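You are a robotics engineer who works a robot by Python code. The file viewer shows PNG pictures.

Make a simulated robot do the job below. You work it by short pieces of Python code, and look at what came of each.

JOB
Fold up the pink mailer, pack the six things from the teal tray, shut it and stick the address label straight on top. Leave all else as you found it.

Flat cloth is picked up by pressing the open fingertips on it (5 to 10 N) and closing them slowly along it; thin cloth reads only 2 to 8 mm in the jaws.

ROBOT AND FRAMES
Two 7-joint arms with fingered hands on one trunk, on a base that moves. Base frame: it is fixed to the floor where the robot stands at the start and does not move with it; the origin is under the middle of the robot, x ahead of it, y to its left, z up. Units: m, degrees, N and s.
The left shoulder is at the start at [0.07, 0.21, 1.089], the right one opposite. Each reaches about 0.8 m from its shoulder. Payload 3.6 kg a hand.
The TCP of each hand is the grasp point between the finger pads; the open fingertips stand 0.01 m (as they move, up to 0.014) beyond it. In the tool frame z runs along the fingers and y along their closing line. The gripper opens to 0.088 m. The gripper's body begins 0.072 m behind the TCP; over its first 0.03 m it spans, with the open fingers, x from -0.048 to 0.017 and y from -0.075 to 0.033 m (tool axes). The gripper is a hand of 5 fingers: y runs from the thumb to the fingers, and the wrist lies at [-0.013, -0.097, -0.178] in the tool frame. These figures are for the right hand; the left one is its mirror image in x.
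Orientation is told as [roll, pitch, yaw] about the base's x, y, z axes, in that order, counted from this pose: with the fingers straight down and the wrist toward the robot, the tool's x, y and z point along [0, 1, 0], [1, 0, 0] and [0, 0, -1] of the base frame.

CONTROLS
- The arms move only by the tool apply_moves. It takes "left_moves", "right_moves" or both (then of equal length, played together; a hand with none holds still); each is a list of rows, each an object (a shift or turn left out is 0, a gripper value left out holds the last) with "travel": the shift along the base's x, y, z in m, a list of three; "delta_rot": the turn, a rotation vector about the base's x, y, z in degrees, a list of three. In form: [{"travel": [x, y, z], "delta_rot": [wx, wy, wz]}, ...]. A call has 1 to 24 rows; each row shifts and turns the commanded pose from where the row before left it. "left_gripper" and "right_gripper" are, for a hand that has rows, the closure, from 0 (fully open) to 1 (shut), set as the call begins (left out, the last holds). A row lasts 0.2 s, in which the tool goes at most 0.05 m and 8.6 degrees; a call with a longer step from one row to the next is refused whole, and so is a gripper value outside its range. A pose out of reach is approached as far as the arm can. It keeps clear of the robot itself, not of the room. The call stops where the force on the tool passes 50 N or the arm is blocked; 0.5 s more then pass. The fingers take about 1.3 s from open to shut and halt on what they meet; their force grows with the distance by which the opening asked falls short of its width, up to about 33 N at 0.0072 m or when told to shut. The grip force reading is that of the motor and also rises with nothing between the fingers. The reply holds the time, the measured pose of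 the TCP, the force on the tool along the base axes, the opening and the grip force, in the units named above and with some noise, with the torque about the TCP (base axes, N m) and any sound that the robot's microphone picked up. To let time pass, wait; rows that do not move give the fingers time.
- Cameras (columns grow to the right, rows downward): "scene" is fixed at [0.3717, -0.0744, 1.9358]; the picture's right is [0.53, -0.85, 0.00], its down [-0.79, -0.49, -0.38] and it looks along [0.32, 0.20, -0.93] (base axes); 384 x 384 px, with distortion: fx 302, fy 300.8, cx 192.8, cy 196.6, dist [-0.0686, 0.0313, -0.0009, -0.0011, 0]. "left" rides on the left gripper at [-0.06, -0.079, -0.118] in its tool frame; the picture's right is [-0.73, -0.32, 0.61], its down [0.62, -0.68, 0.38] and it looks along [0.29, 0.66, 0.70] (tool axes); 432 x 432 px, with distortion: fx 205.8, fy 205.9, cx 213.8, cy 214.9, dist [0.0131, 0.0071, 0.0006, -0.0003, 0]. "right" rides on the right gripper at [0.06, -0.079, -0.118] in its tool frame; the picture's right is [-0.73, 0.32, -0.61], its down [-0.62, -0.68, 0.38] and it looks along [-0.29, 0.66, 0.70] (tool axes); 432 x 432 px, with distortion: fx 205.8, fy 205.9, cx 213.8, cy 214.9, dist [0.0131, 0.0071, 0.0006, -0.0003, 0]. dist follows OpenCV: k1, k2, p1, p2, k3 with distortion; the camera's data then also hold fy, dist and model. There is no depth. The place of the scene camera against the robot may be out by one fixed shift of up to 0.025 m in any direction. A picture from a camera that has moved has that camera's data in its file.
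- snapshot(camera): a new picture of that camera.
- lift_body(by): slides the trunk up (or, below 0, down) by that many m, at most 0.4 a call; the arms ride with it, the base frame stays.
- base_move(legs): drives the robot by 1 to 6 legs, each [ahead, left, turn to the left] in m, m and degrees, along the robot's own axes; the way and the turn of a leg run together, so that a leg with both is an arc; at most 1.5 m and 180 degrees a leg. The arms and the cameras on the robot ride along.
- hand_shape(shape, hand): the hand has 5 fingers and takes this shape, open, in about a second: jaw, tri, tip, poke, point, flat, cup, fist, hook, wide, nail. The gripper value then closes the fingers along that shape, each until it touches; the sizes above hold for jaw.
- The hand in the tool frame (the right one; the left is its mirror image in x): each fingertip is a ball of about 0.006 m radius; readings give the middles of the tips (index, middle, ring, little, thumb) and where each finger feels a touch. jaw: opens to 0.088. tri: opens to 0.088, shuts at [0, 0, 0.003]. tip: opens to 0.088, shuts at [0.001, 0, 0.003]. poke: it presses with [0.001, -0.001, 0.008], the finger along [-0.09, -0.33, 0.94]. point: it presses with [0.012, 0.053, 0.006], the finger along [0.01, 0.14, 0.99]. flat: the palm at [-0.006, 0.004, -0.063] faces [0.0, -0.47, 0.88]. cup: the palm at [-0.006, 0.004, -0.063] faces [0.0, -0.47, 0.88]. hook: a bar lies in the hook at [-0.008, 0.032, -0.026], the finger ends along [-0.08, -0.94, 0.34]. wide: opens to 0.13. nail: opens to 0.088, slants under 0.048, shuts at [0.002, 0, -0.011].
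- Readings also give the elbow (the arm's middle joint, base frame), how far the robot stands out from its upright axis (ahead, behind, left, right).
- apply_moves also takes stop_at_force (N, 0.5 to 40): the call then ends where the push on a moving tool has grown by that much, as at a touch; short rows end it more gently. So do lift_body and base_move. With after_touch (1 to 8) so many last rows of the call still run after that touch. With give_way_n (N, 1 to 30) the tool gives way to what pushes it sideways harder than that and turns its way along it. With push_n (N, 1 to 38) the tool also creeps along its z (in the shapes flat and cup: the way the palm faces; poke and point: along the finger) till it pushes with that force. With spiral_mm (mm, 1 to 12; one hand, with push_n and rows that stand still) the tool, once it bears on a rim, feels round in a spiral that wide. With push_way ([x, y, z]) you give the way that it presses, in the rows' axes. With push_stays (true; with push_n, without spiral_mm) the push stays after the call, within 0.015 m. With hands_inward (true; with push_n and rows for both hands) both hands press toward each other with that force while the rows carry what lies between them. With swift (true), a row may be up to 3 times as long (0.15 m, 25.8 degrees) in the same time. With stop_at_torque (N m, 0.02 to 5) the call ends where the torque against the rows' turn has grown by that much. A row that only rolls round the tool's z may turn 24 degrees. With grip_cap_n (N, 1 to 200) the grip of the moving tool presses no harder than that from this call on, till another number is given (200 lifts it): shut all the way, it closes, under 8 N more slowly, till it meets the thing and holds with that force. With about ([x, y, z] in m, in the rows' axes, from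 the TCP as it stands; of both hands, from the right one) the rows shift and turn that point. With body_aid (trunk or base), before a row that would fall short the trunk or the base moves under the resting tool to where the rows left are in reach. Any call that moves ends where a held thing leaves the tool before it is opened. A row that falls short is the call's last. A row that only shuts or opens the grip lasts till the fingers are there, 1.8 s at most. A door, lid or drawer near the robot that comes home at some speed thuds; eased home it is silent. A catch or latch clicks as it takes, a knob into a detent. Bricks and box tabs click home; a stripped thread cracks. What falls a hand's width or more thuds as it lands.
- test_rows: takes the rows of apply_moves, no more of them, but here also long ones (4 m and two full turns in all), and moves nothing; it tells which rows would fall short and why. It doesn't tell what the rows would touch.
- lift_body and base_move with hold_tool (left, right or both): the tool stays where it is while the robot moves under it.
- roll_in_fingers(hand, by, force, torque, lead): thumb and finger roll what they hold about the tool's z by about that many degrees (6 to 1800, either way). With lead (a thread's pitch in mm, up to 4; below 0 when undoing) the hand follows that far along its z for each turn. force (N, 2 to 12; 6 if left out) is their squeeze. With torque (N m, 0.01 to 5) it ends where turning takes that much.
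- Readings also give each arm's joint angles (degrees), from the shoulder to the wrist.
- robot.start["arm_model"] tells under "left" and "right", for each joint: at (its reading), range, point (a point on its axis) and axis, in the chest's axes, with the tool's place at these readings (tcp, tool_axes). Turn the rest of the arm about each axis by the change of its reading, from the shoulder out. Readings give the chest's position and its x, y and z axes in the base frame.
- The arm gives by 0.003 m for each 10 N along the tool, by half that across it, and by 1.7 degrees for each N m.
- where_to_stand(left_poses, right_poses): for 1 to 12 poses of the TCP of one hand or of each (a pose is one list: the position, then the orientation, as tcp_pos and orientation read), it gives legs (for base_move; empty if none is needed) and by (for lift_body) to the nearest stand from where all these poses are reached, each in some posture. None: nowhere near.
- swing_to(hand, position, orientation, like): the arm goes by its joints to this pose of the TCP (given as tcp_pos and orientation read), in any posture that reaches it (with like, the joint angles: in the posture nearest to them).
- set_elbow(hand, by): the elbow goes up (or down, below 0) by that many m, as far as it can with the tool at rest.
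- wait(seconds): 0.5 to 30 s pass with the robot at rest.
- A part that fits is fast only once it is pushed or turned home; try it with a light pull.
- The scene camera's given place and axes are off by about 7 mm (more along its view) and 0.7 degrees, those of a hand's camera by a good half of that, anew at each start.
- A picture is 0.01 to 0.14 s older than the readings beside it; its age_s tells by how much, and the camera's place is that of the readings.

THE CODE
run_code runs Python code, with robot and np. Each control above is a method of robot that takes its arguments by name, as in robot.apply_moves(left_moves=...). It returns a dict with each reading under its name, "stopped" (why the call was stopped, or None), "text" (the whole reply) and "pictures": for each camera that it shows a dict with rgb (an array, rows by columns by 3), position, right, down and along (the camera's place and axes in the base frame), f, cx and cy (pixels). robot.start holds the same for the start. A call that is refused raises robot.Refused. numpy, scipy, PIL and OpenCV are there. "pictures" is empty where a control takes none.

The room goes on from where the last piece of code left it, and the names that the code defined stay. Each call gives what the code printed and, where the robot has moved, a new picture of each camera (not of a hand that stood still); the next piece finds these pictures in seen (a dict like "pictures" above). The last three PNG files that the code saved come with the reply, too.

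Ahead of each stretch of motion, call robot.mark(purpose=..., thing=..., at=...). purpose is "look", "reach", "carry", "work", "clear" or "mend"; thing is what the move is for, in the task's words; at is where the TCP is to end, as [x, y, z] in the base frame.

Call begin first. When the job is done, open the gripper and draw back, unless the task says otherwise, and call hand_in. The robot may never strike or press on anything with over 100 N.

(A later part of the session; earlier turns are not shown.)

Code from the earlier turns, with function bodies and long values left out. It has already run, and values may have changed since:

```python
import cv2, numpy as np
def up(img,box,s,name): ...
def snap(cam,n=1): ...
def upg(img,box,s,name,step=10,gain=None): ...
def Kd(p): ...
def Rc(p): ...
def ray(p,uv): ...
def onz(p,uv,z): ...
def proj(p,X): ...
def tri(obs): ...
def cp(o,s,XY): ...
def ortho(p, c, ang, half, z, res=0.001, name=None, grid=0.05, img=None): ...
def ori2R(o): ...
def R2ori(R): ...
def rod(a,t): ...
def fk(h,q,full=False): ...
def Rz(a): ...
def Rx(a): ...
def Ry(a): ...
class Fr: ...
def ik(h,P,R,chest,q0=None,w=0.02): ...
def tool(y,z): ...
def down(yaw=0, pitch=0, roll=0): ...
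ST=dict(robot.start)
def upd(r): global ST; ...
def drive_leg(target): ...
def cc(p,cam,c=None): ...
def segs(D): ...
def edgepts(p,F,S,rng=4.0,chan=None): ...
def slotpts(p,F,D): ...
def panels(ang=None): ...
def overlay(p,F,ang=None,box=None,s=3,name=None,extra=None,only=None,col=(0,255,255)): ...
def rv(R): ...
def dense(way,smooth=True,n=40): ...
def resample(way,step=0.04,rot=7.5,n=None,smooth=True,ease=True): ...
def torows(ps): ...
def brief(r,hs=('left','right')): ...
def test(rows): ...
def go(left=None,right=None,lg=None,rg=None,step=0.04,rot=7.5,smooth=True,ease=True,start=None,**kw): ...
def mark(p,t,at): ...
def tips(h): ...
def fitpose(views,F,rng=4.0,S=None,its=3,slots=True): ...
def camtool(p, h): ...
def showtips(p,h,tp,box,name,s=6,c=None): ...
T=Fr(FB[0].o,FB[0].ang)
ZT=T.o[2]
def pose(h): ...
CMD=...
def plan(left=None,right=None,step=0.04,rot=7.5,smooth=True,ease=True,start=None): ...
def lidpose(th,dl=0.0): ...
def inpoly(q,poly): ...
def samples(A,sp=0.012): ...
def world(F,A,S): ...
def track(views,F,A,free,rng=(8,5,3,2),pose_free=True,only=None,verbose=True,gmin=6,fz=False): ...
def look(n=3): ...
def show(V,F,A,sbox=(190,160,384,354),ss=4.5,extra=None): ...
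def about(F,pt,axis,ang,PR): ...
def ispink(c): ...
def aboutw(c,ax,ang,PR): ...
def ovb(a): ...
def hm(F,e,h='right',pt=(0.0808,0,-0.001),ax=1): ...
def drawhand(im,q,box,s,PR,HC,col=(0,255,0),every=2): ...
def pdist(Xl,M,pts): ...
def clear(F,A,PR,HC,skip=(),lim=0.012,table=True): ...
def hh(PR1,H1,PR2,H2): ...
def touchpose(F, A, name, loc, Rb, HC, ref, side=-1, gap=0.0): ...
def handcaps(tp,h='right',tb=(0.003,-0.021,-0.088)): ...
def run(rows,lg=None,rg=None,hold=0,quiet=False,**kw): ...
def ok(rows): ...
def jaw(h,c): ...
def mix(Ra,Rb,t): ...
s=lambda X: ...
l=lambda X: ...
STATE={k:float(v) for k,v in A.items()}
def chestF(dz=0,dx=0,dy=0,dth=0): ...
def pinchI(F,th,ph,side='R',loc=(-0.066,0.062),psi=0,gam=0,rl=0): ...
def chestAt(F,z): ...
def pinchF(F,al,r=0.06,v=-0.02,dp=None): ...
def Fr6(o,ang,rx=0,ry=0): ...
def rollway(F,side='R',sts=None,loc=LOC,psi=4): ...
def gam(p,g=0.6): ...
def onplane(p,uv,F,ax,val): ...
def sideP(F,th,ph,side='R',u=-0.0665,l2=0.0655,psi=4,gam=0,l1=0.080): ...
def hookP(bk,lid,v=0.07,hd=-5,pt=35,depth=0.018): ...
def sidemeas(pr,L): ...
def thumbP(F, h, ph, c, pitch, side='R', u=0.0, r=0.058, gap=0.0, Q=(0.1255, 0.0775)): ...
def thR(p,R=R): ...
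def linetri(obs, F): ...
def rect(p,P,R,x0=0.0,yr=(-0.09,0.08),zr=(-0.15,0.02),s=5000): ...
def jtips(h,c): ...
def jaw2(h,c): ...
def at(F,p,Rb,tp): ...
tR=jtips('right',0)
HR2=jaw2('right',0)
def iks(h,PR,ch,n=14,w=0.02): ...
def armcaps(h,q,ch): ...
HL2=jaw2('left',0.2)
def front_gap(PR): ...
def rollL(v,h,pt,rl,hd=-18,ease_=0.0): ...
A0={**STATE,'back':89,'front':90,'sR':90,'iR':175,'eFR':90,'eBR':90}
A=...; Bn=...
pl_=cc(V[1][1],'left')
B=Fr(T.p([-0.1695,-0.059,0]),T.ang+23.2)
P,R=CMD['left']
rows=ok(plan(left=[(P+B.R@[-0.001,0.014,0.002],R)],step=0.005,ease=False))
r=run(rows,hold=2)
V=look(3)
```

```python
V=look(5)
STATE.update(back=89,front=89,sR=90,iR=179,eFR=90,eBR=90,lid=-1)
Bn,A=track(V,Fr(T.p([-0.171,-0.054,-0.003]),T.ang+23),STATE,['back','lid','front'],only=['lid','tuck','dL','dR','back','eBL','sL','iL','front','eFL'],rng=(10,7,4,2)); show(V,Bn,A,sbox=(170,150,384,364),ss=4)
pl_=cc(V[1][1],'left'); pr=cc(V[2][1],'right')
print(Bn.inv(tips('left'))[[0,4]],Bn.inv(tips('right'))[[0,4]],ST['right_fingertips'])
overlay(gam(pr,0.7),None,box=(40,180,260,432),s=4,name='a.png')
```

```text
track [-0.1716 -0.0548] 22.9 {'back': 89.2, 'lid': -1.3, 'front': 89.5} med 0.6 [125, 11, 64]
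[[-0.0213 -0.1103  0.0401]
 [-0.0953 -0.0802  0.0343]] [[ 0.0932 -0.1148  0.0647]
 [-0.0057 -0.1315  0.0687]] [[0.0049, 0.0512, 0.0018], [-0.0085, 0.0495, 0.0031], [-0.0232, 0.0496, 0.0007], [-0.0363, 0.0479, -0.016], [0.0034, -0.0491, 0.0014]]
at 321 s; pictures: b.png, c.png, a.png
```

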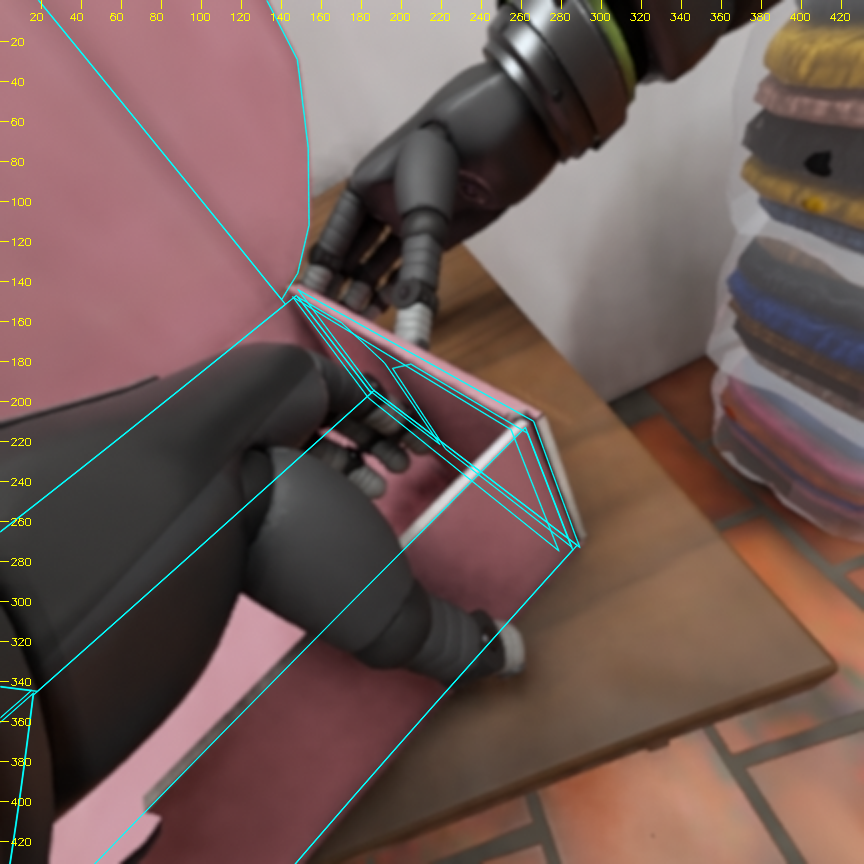

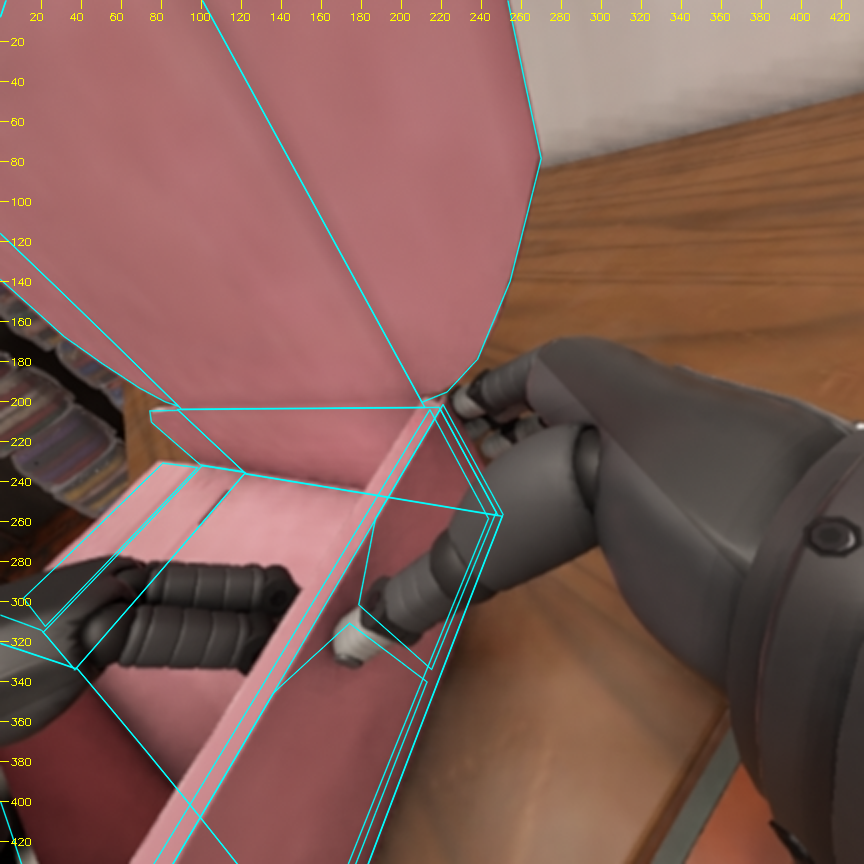

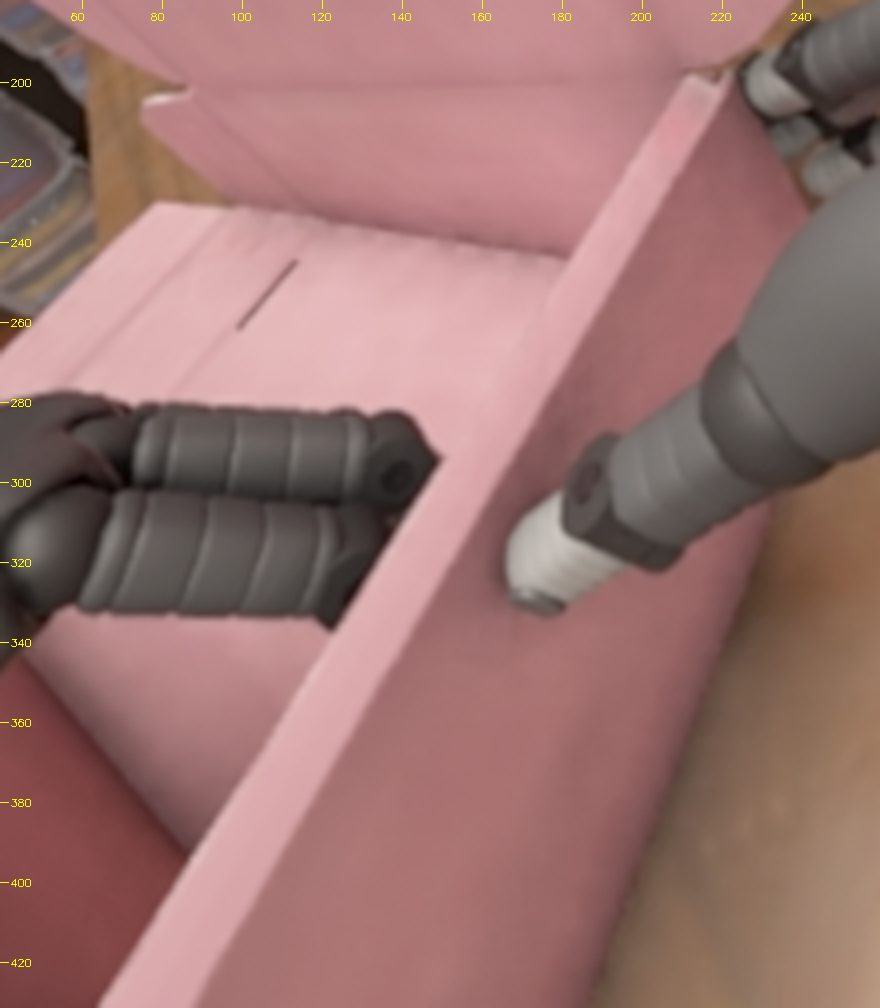

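```python
B=Fr(T.p([-0.1712,-0.0545,0]),T.ang+22.9); Bz=Fr(B.o-[0,0,0.003],B.ang)
print('inner',linetri([(pr,(210.5,198.5)),(pr,(150,294.5)),(pr,(65,429)),(pl_,(143,145)),(pl_,(253,209.5))],B))
print('outer',linetri([(pr,(222,200)),(pr,(160,306)),(pr,(88,431)),(pl_,(147,142.5)),(pl_,(271,207))],B))
print(B.inv(tips('left'))[[0,4]],B.inv(tips('right')))
tRn=np.array(ST['right_fingertips'])
def RP(yaw,pitchdown,rl=0): return Rz(yaw)@Ry(rl)@tool([1,0,0],[0,np.cos(np.radians(pitchdown)),-np.sin(np.radians(pitchdown))])
print(R2ori(B.R.T@CMD['right'][1]),R2ori(RP(8.5,25,3)))
for pd_ in (45,55,65):
    PR=at(B,[-0.042,-0.1205,0.085],RP(-2,pd_,2),tR[4]); print(pd_,B.inv(PR[0]+tR@PR[1].T).round(4).tolist(),hh(PR,HR2,CMD['left'],HL2),clear(Bz,STATE,PR,HR2,lim=0.01))
    print(ik('right',*PR,chestF(),ST['right_joint angles'],w=0.04)[:3])
```

```text
inner (array([-0.1186,  0.0819]), array([-0.0002,  0.    ,  0.0002, -0.0002,  0.0002]))
outer (array([-0.126,  0.077]), array([-0.0002, -0.0001,  0.0004, -0.0007,  0.0007]))
[[-0.0218 -0.1104  0.0371]
 [-0.0957 -0.0803  0.0313]] [[ 0.0927 -0.115   0.0617]
 [ 0.0911 -0.1198  0.0491]
 [ 0.0919 -0.1281  0.0368]
 [ 0.0932 -0.1489  0.0321]
 [-0.0062 -0.1316  0.0657]]
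[65.   3.   8.8] [65.   3.   8.5]
45 [[0.0571, -0.1197, 0.0844], [0.0574, -0.1289, 0.0737], [0.0567, -0.1409, 0.066], [0.0541, -0.1614, 0.0682], [-0.042, -0.1205, 0.085]] (12, 't0', 'f0p') {'eBR': (-1, 'f1'), 'eFR': (3, 't0'), 'sR': (-3, 'f1'), 'iR': (0, 't0')}
(array([  74.9574,   48.7003, -114.499 ,   93.7988,   31.7516,   -2.0635,  105.3452]), np.float64(3.193984484024523e-06), np.float64(0.00283857546641474))
55 [[0.0571, -0.1193, 0.0836], [0.0574, -0.1302, 0.0747], [0.0568, -0.1434, 0.0691], [0.0543, -0.1631, 0.0749], [-0.042, -0.1205, 0.085]] (12, 't0', 'f0p') {'eBR': (1, 'f1'), 'eFR': (3, 't0'), 'sR': (-2, 'f1'), 'iR': (0, 't0')}
(array([ 65.2869,  50.0784, -97.2128,  97.8296,  51.0747, -20.7663,  74.1308]), np.float64(3.287982151968666e-05), np.float64(0.0016787892057028905))
65 [[0.0571, -0.119, 0.0828], [0.0574, -0.1313, 0.0759], [0.0568, -0.1452, 0.0727], [0.0545, -0.1637, 0.0818], [-0.042, -0.1205, 0.085]] (13, 't', 'f0p') {'eBR': (2, 'f1'), 'eFR': (2, 't0'), 'sR': (-1, 'f1'), 'iR': (0, 't0')}
(array([  73.6272,   47.2143, -105.6952,  100.7915,   41.2816,  -29.6589,   84.3682]), np.float64(7.469395852158847e-05), np.float64(0.005104033340851741))
at 321 s; pictures: none, as the robot has not moved
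```

```python
print(B.inv(CMD['right'][0]+CMD['right'][1]@tR[4]))
U=-0.044
wr=[at(B,[-0.008,-0.1305,0.063],RP(-3.5,27,3),tR[4]),at(B,[-0.02,-0.1305,0.064],RP(-3.5,31,3),tR[4]),at(B,[U,-0.131,0.067],RP(-2,42,2),tR[4]),at(B,[U,-0.131,0.076],RP(-2,55,2),tR[4]),at(B,[U,-0.128,0.0825],RP(-2,60,1.5),tR[4]),at(B,[U,-0.1225,0.0855],RP(-2,62,1),tR[4])]
for x in resample([CMD['right']]+wr,0.008,5,smooth=False): print(B.inv(x[0]+tR@x[1].T)[[4,0,1]].round(4).tolist(),hh(x,HR2,CMD['left'],HL2)[0],{k:v for k,v in clear(Bz,STATE,x,HR2,lim=0.004).items() if k in('back','lid','dR')})
rows=ok(plan(right=wr,step=0.007,rot=4.5,smooth=False))
mark('work','pink mailer (press the right wall\'s top down)',wr[-1][0])
r=run(rows,hold=2); brief(r,('left',))
print('F in box axes L',B.R.T@r['left_mean force'],'R',B.R.T@r['right_mean force'],B.inv(tips('left'))[[0,4]],B.inv(tips('right'))[[4,0,1]])
V=look(3); overlay(gam(V[1][1],0.7),None,box=(110,90,330,310),s=4.5,name='c.png')
```

```text
[-0.0065 -0.1361  0.0621]
[[-0.0065, -0.1361, 0.0621], [0.091, -0.118, 0.061], [0.0921, -0.1229, 0.0479]] 14 {'back': (2, 'f0')}
[[-0.0069, -0.135, 0.0623], [0.0912, -0.1209, 0.0611], [0.0921, -0.1259, 0.048]] 13 {'back': (2, 'f0')}
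[[-0.0076, -0.1329, 0.0627], [0.0913, -0.1268, 0.0614], [0.0918, -0.1321, 0.0484]] 11 {'back': (3, 'f0')}
[[-0.008, -0.1307, 0.063], [0.0911, -0.1328, 0.0618], [0.0911, -0.1383, 0.0488]] 9 {}
[[-0.0149, -0.1305, 0.0636], [0.0842, -0.1332, 0.0623], [0.0842, -0.1392, 0.0495]] 7 {}
[[-0.0224, -0.1305, 0.0643], [0.0767, -0.1328, 0.063], [0.0766, -0.1394, 0.0506]] 7 {}
[[-0.03, -0.1307, 0.0652], [0.0691, -0.132, 0.0643], [0.0692, -0.1393, 0.0523]] 10 {}
[[-0.0375, -0.1308, 0.0662], [0.0616, -0.1311, 0.0655], [0.0618, -0.1392, 0.054]] 15 {}
[[-0.044, -0.131, 0.0675], [0.0551, -0.1303, 0.067], [0.0554, -0.1391, 0.056]] 20 {}
[[-0.044, -0.131, 0.0708], [0.0551, -0.1301, 0.0699], [0.0554, -0.1397, 0.0597]] 20 {}
[[-0.044, -0.131, 0.0741], [0.0551, -0.1299, 0.0729], [0.0554, -0.1404, 0.0635]] 21 {}
[[-0.044, -0.1298, 0.0785], [0.0551, -0.1286, 0.0773], [0.0555, -0.1398, 0.0688]] 21 {}
[[-0.044, -0.1257, 0.0837], [0.0551, -0.1243, 0.0831], [0.0555, -0.1361, 0.0754]] 18 {}
[[-0.044, -0.1225, 0.0855], [0.0551, -0.1211, 0.0852], [0.0556, -0.133, 0.0778]] 15 {}
TEST 14 rows: every row is in reach
right fingertips at the last pose, as now bent (base frame): [[0.791, -0.387, 0.869], [0.798, -0.397, 0.862], [0.806, -0.409, 0.858], [0.816, -0.425, 0.866], [0.713, -0.449, 0.87]]
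t 324.8 stopped: None
  right [0.7544, -0.4216, 0.8699] [27.8, 1.2, 36.8] F [1.3, -1.4, 1.3] M [-0.02, -0.02, -0.1] open 0.0819 grip 0.0 q [100.8, 33.9, -146.3, 102.6, -6.8, -18.3, 157.6]
  | left_mean force: [-0.49, 1.0, 0.46]
  | left_touch: [[-0.0065, 0.0382, 0.009], -, -, -, [0.002, -0.0289, -0.0453]]
  | right_mean force: [0.6, -1.11, 0.56]
  | right_touch: [[0.0012, 0.0484, 0.0059], [-0.0073, 0.0524, 0.0098], -, -, -]
  | right joints allow a turn about the tool's z of: [140.0, -110.0]
  err right [-2.9  0.7  0.9] [-0.1  0.1  0.1]
t 324.8 stopped: None
  left [0.6901, -0.4377, 0.8184] [-16.4, -4.0, 19.2] F [-0.7, 1.6, 0.2] M [-0.01, -0.04, 0.07] open 0.0622 grip 1.0 q [57.0, 17.0, -98.0, 96.7, 13.4, -57.0, 95.9]
  | left_mean force: [-0.49, 1.0, 0.46]
  | left_touch: [[-0.0065, 0.0382, 0.009], -, -, -, [0.002, -0.0289, -0.0453]]
  | right_mean force: [0.6, -1.11, 0.56]
  | right_touch: [[0.0012, 0.0484, 0.0059], [-0.0073, 0.0524, 0.0098], -, -, -]
  | right joints allow a turn about the tool's z of: [140.0, -110.0]
F in box axes L [0.2506 1.085  0.46  ] R [-0.2346 -1.2398  0.56  ] [[-0.0245 -0.1093  0.0352]
 [-0.0926 -0.0809  0.0303]] [[-0.0444 -0.1202  0.0876]
 [ 0.0532 -0.1175  0.0853]
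 [ 0.0537 -0.131   0.0783]]
at 325 s; pictures: scene, right, left, c.png
```

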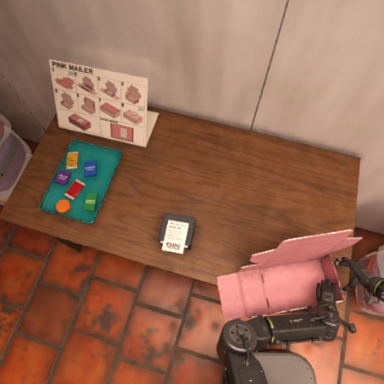

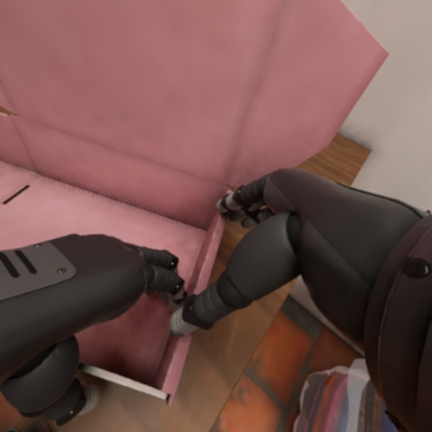

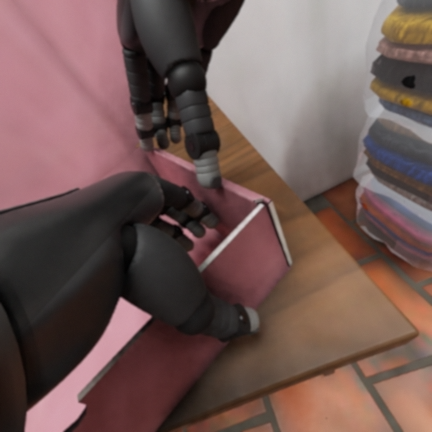

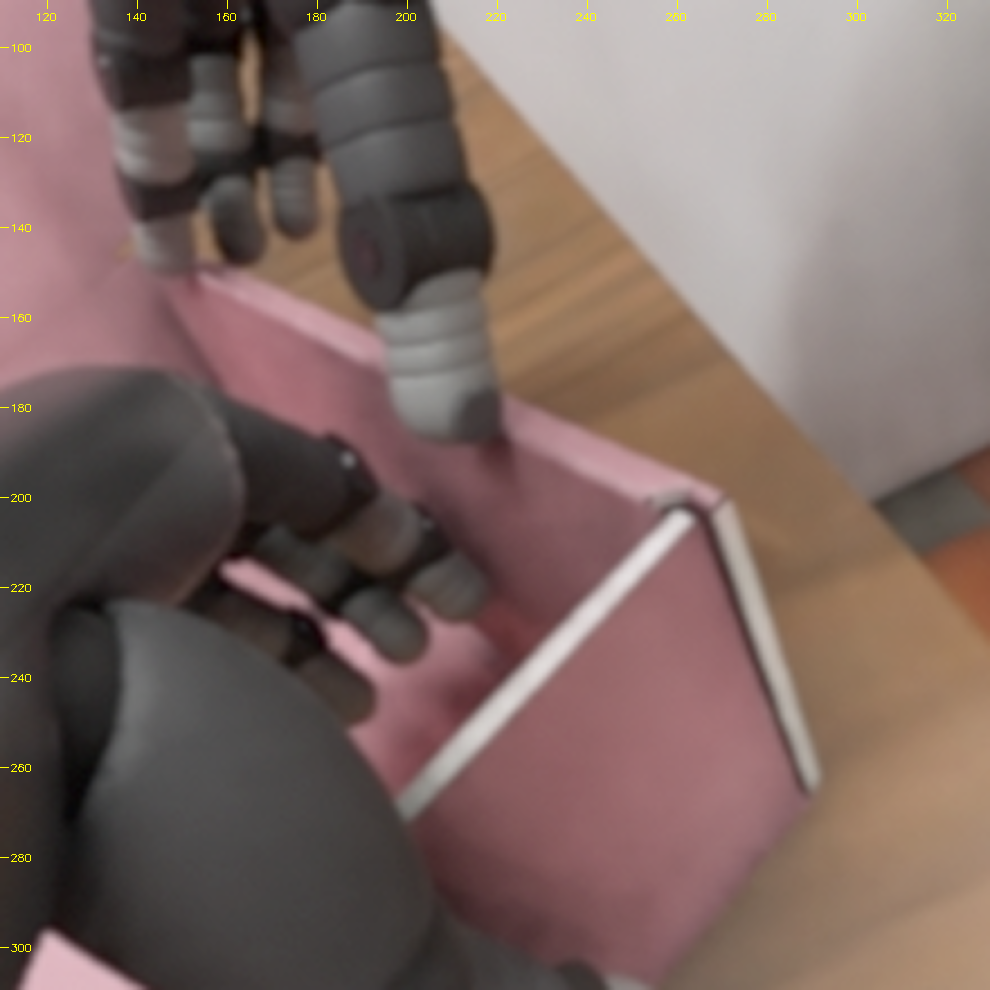

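```python
V=look(5); pl_=cc(V[1][1],'left'); pr=cc(V[2][1],'right')
Bn,A=track(V,Fr(T.p([-0.172,-0.058,-0.003]),T.ang+24.5),{**STATE,'back':86},['back','lid','front'],only=['lid','tuck','dL','dR','back','eBL','sL','iL','front','eFL'],rng=(10,7,4,2)); show(V,Bn,A,sbox=(170,150,384,364),ss=4)
print(Bn.inv(tips('left'))[[0,4]],Bn.inv(tips('right'))[[4,0,1]])
overlay(gam(pr,0.6),None,box=(90,190,290,432),s=4,name='a.png')
```

```text
track [-0.1729 -0.0554] 24.7 {'back': 83.0, 'lid': 1.5, 'front': 88.0} med 0.35 [128, 1, 50]
[[-0.0261 -0.1084  0.0382]
 [-0.0933 -0.0779  0.0333]] [[-0.0463 -0.1186  0.0906]
 [ 0.0513 -0.119   0.0883]
 [ 0.0514 -0.1326  0.0813]]
at 325 s; pictures: b.png, c.png, a.png
```

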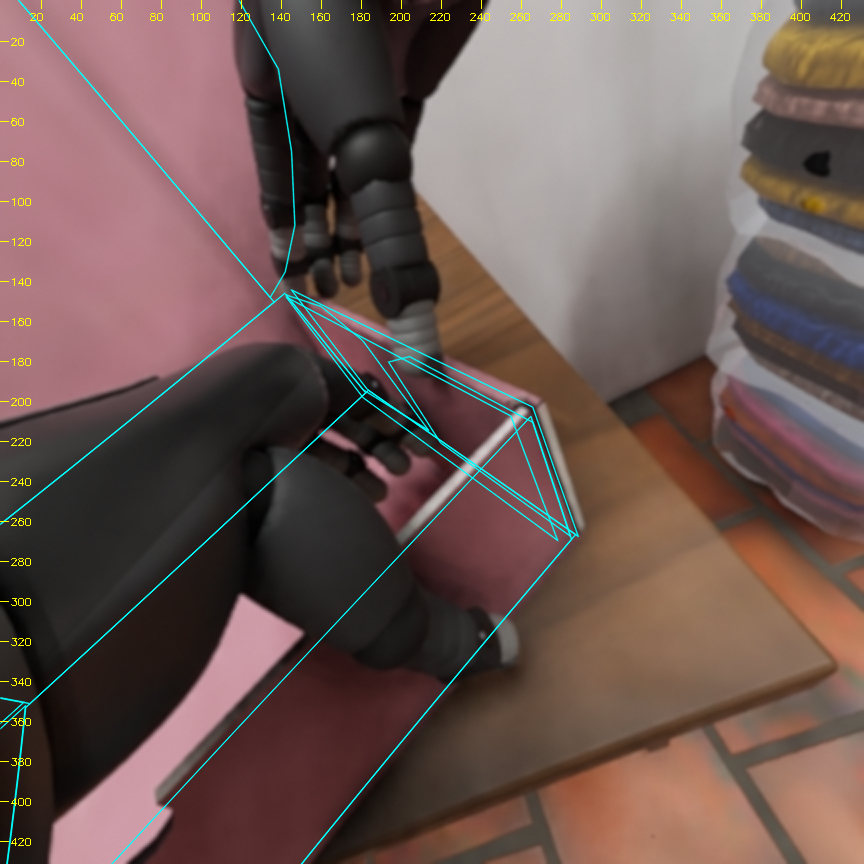

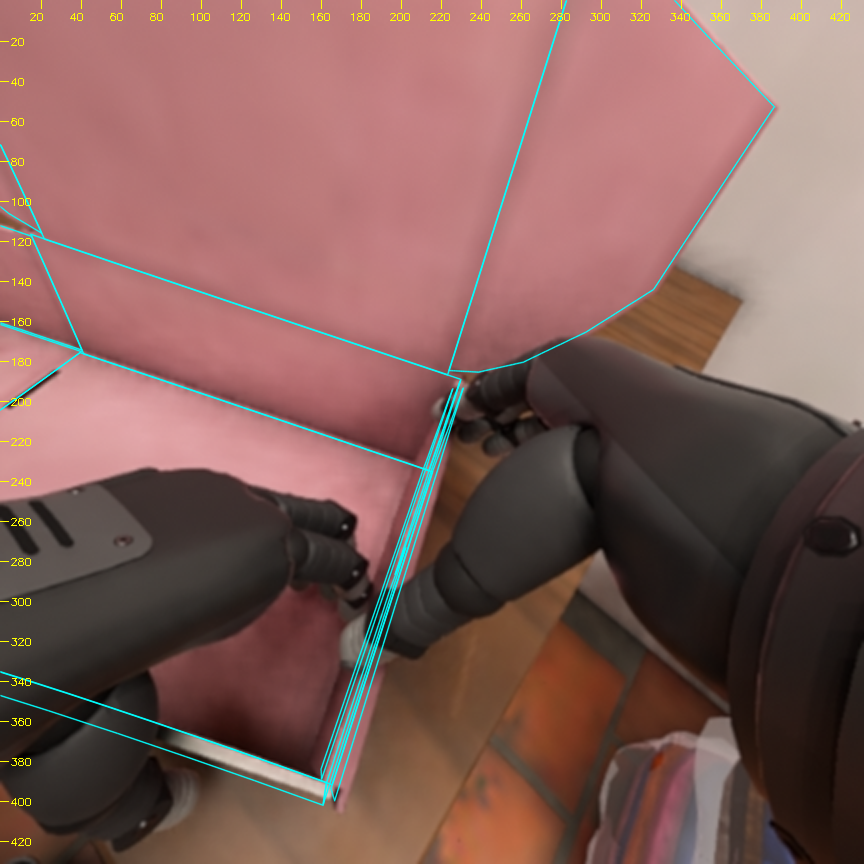

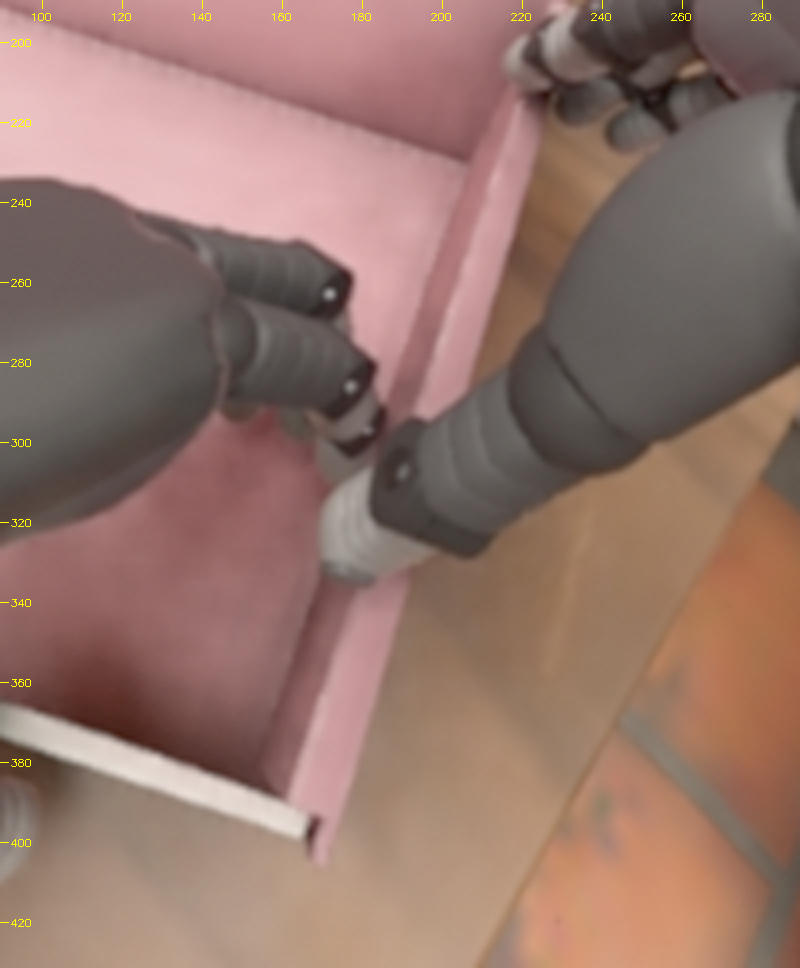

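```python
B=Fr([Bn.o[0],Bn.o[1],ZT],Bn.ang); Bz=Bn
print(B.inv(pr['position']))
for n,uvs,h in [('foot',[(154,378),(169,326),(195,262),(206.5,230)],0.004),('inner top',[(161,389),(178,338),(203,265),(218.5,216)],0.082),('outer top',[(171,404),(192,334),(212,265),(225,218)],0.077)]:
    print(n,[onplane(pr,uv,B,2,h)[:2].round(4).tolist() for uv in uvs])
print(B.inv(tips('left'))[[0,4]],B.inv(tips('right'))[[4,0,1]])
```

```text
[-0.0766 -0.1192  0.2227]
foot [[-0.0753, -0.112], [-0.0377, -0.1086], [0.0315, -0.1109], [0.0793, -0.1107]]
inner top [[-0.0788, -0.1198], [-0.0558, -0.1198], [-0.0073, -0.1202], [0.0424, -0.1195]]
outer top [[-0.0828, -0.1271], [-0.0506, -0.1272], [-0.0023, -0.1268], [0.0469, -0.1259]]
[[-0.0261 -0.1084  0.0352]
 [-0.0933 -0.0779  0.0303]] [[-0.0463 -0.1186  0.0876]
 [ 0.0513 -0.119   0.0853]
 [ 0.0514 -0.1326  0.0783]]
at 325 s; pictures: none, as the robot has not moved
```

```python
tRn=np.array(ST['right_fingertips']); print(tRn, R2ori(B.R.T@CMD['right'][1]))
Pm,Rm=pose('right'); off=B.R.T@(Pm-CMD['right'][0]); print('offset',off)
w=at(B,np.array([-0.046,-0.1222,0.0848])-off,RP(-1.2,50,0.5),tR[4]); print(B.inv(w[0]+tR@w[1].T)[[4,0,1]]+off)
P,R=CMD['left']
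r1=plan(right=[w],left=[(P+B.R@[0.001,-0.001,0],R)],step=0.004,rot=4,ease=False)
r2=plan(right=[(w[0]+[0,0,-0.001],w[1])],left=[(P+B.R@[0.002,-0.009,-0.001],R)],step=0.003,ease=False,start={'right':w,'left':(P+B.R@[0.001,-0.001,0],R)})
rows=ok({h:r1[h]+r2[h] for h in r1})
r=run(rows,hold=2)
print('F in box axes L',B.R.T@r['left_mean force'],'R',B.R.T@r['right_mean force'],B.inv(tips('left'))[[0,4]],B.inv(tips('right'))[[4,0,1]])
V=look(4); pl_=cc(V[1][1],'left'); pr=cc(V[2][1],'right'); overlay(gam(pl_,0.7),None,box=(110,90,330,310),s=4.5,name='c.png'); overlay(gam(pr,0.6),None,box=(90,190,290,432),s=4,name='a.png')
```

```text
[[ 0.0057  0.0488  0.0032]
 [-0.0095  0.0499  0.003 ]
 [-0.0232  0.0496  0.0007]
 [-0.0363  0.0479 -0.016 ]
 [ 0.0005 -0.0486  0.0001]] [28.      1.     -3.8124]
offset [-0.0017  0.0024  0.0009]
[[-0.046  -0.1222  0.0848]
 [ 0.0531 -0.1198  0.0864]
 [ 0.0538 -0.1299  0.0766]]
TEST 7 rows: every row is in reach
left fingertips at the last pose, as now bent (base frame): [[0.731, -0.436, 0.819], [0.728, -0.424, 0.816], [0.719, -0.412, 0.813], [0.715, -0.397, 0.82], [0.659, -0.456, 0.814]]
right fingertips at the last pose, as now bent (base frame): [[0.79, -0.386, 0.869], [0.798, -0.395, 0.859], [0.806, -0.404, 0.852], [0.817, -0.421, 0.856], [0.717, -0.454, 0.867]]
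t 327.2 stopped: None
  left [0.6965, -0.4426, 0.8198] [-16.4, -4.2, 19.4] F [-3.0, 1.5, 0.5] M [0.04, -0.03, 0.22] open 0.0588 grip 1.3 q [56.9, 15.4, -97.7, 94.9, 13.6, -57.0, 95.7]
  right [0.7575, -0.4241, 0.8697] [40.1, 0.6, 39.3] F [2.4, -1.3, 2.3] M [0.0, -0.05, -0.17] open 0.0777 grip 0.0 q [83.2, 46.8, -124.1, 96.3, -8.4, -4.7, 146.0]
  | left_mean force: [-2.7, 1.6, 1.01]
  | left_touch: [[-0.007, 0.0385, 0.0058], -, -, -, [0.0019, -0.0297, -0.0453]]
  | right_mean force: [2.49, -1.32, 1.38]
  | right_touch: [-, [-0.0056, 0.0535, 0.0091], -, -, [-0.0061, -0.0487, 0.002]]
  | left joints allow a turn about the tool's z of: [150.0, -70.0]
  | right joints allow a turn about the tool's z of: [140.0, -90.0]
  err left [-0.7  0.7  1. ] [0.5 0.1 0.5]
  err right [-0.9 -0.3  0.8] [ 0.   0.  -0.2]
F in box axes L [-0.9922  2.9775  1.01  ] R [ 1.0169 -2.6284  1.38  ] [[-0.0263 -0.1163  0.0353]
 [-0.0928 -0.087   0.0303]] [[-0.0436 -0.1239  0.084 ]
 [ 0.0551 -0.1224  0.0856]
 [ 0.0546 -0.1322  0.0751]]
at 328 s; pictures: scene, right, left, c.png, a.png
```

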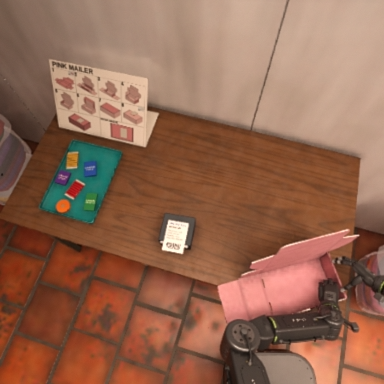

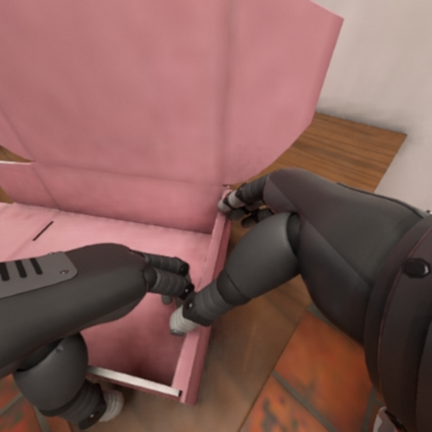

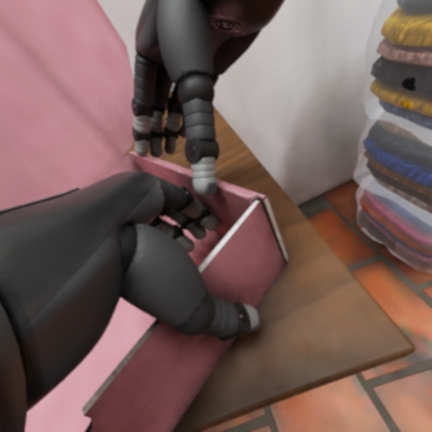

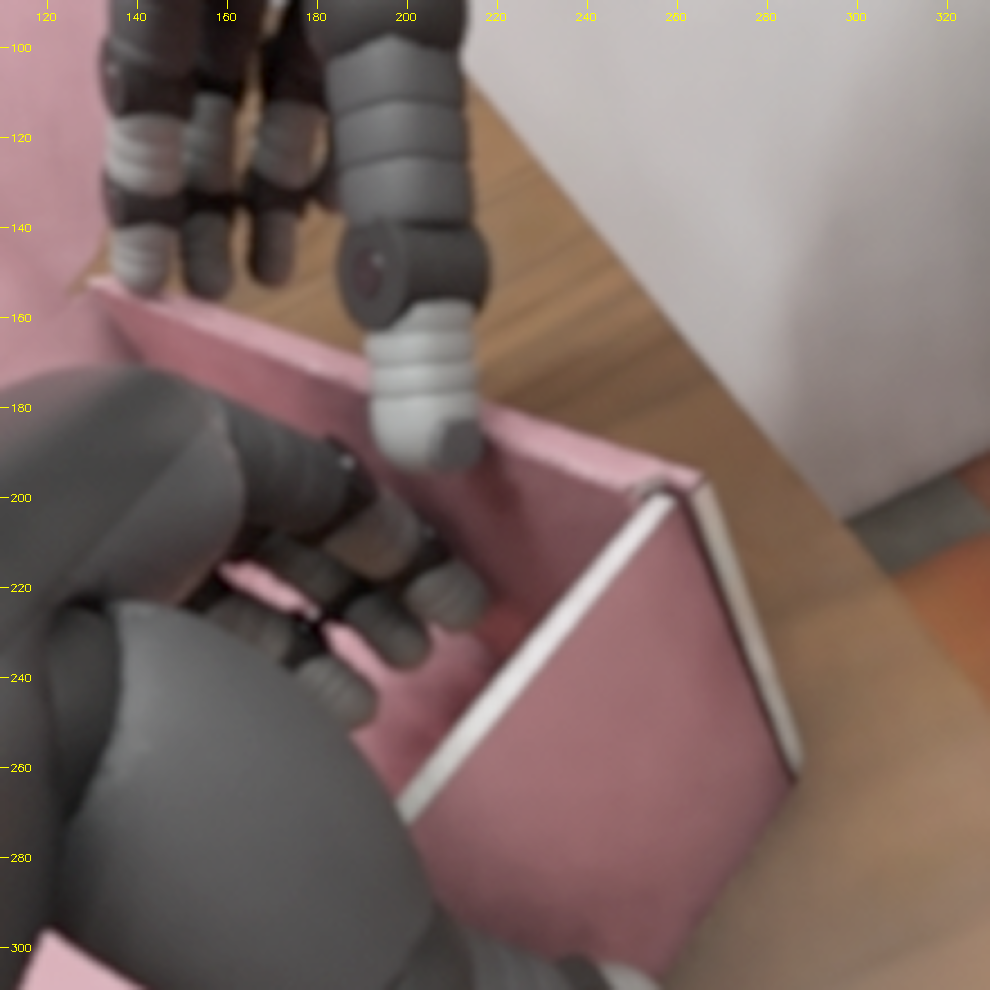

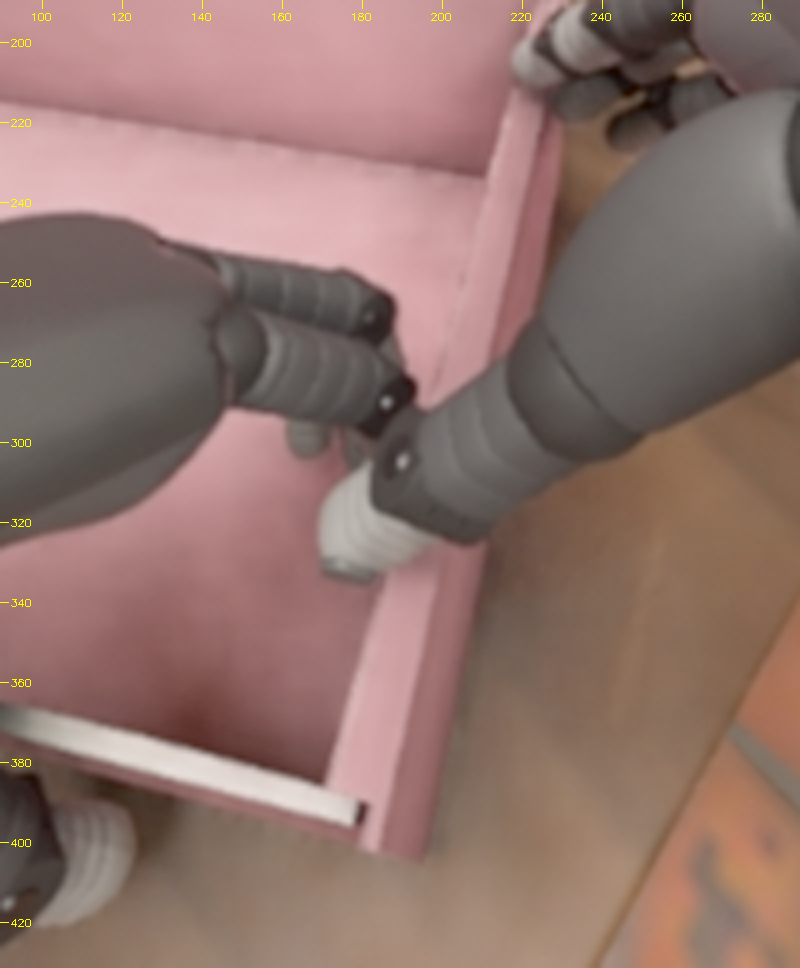

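```python
Bn,A=track(V,Fr(T.p([-0.176,-0.062,-0.003]),T.ang+29),{**STATE,'back':84},['back','lid','front'],only=['lid','tuck','dL','dR','back','eBL','sL','iL','front','eFL'],rng=(12,8,4,2)); show(V,Bn,A,sbox=(170,150,384,364),ss=4)
B=Fr([Bn.o[0],Bn.o[1],ZT],Bn.ang); Bz=Bn
for n,uvs,h in [('inner top',[(171,385),(186,335),(203,270),(218,216)],0.082),('outer top',[(186,402),(200,330),(214,270),(225,218)],0.077),('outer foot',[(196,404),(212,328),(229,230)],0.0)]:
    print(n,[onplane(pr,uv,B,2,h)[:2].round(4).tolist() for uv in uvs])
print(B.inv(tips('left'))[[0,4]],B.inv(tips('right'))[[4,0,1]],R2ori(B.R.T@CMD['right'][1]),R2ori(B.R.T@CMD['left'][1]))
```

```text
track [-0.1766 -0.0609] 29.8 {'back': 84.5, 'lid': -0.4, 'front': 89.0} med 0.4 [93, 9, 55]
inner top [[-0.0787, -0.1204], [-0.0563, -0.1211], [-0.0147, -0.1208], [0.0392, -0.1212]]
outer top [[-0.083, -0.129], [-0.051, -0.1278], [-0.0104, -0.1279], [0.0426, -0.1271]]
outer foot [[-0.0821, -0.1286], [-0.0289, -0.1296], [0.0922, -0.1267]]
[[-0.0306 -0.1106  0.0353]
 [-0.0942 -0.0755  0.0303]] [[-0.0485 -0.1167  0.084 ]
 [ 0.05   -0.1239  0.0856]
 [ 0.0486 -0.1336  0.0751]] [40.      0.5    -6.3057] [-17.      -4.     -27.1182]
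at 328 s; pictures: a.png, b.png, c.png
```

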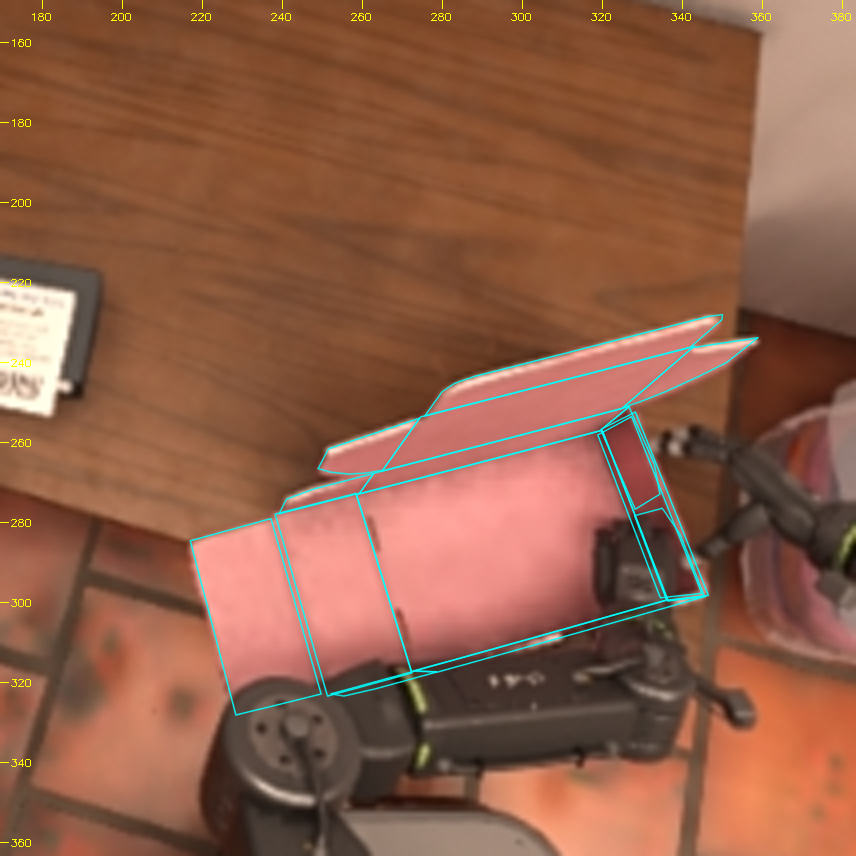

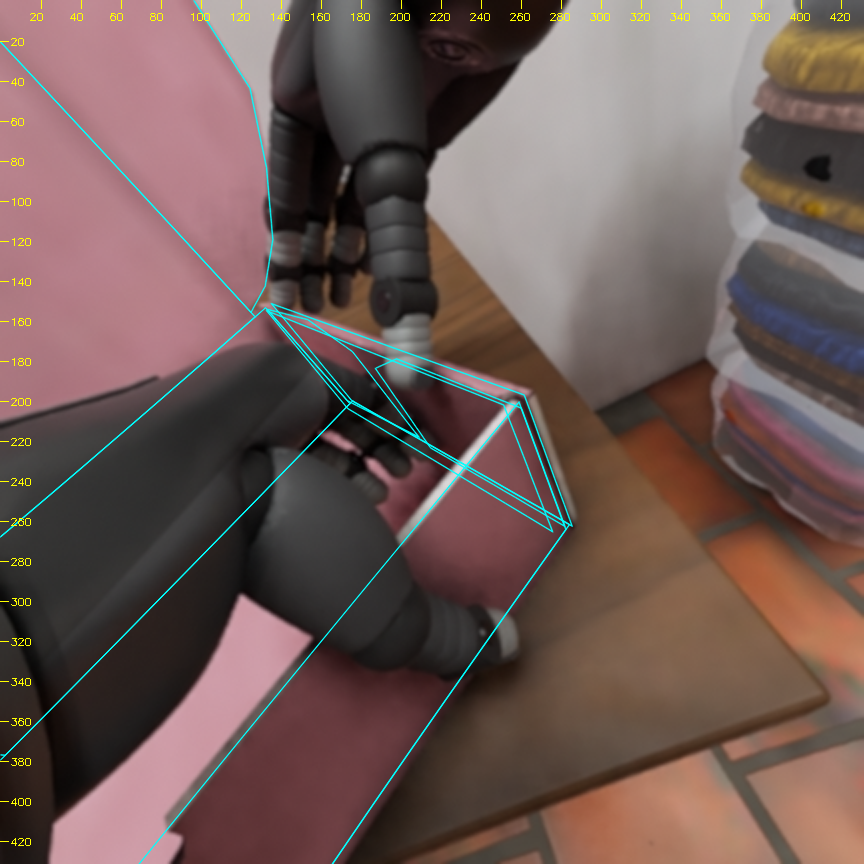

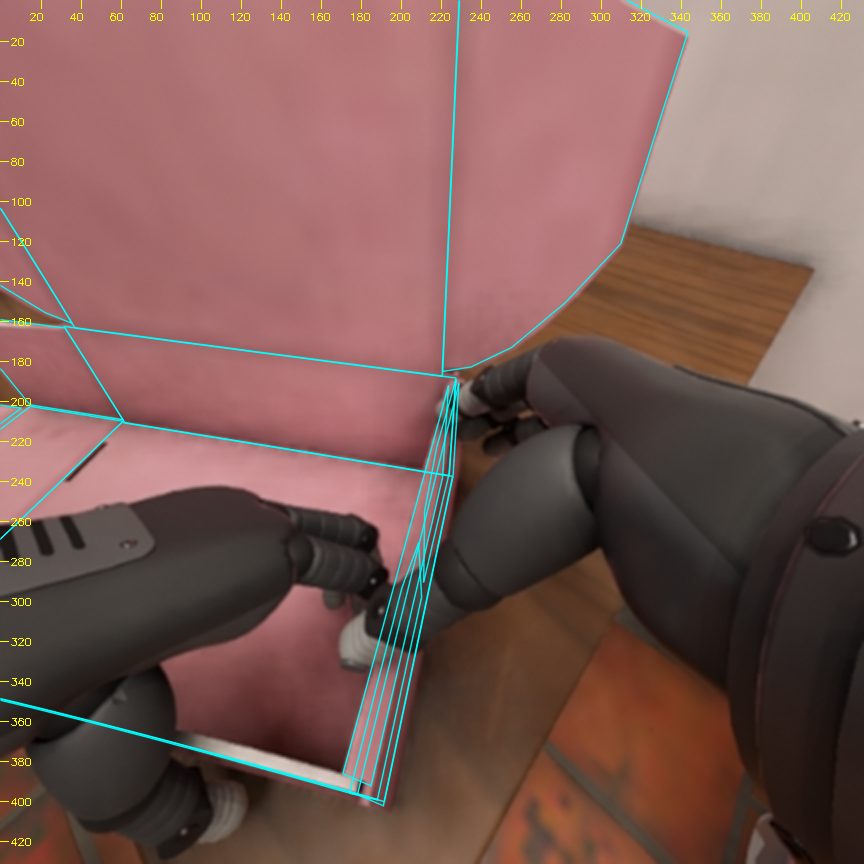

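```python
import inspect
V=look(4)
for (c,p),nm in zip(V,'abc'):
    q=dict(cc(p,c)); 
    if c=='scene': overlay(q,None,None,(170,150,384,364),4,nm+'.png')
    else: overlay(q,None,None,None,2.4,nm+'.png')
print(B.inv(tips('right')).round(4)); print(B.inv(tips('left')).round(4))
print(tR)
```

```text
[[ 0.05   -0.1239  0.0856]
 [ 0.0486 -0.1336  0.0751]
 [ 0.0467 -0.1457  0.0681]
 [ 0.0427 -0.1662  0.0724]
 [-0.0485 -0.1167  0.084 ]]
[[-0.0306 -0.1106  0.0353]
 [-0.0238 -0.1003  0.0317]
 [-0.0213 -0.085   0.0291]
 [-0.0142 -0.0721  0.0364]
 [-0.0942 -0.0755  0.0303]]
[[ 0.005  0.049  0.002]
 [-0.009  0.05   0.003]
 [-0.023  0.05   0.   ]
 [-0.036  0.048 -0.016]
 [ 0.    -0.05   0.001]]
at 328 s; pictures: a.png, b.png, c.png
```

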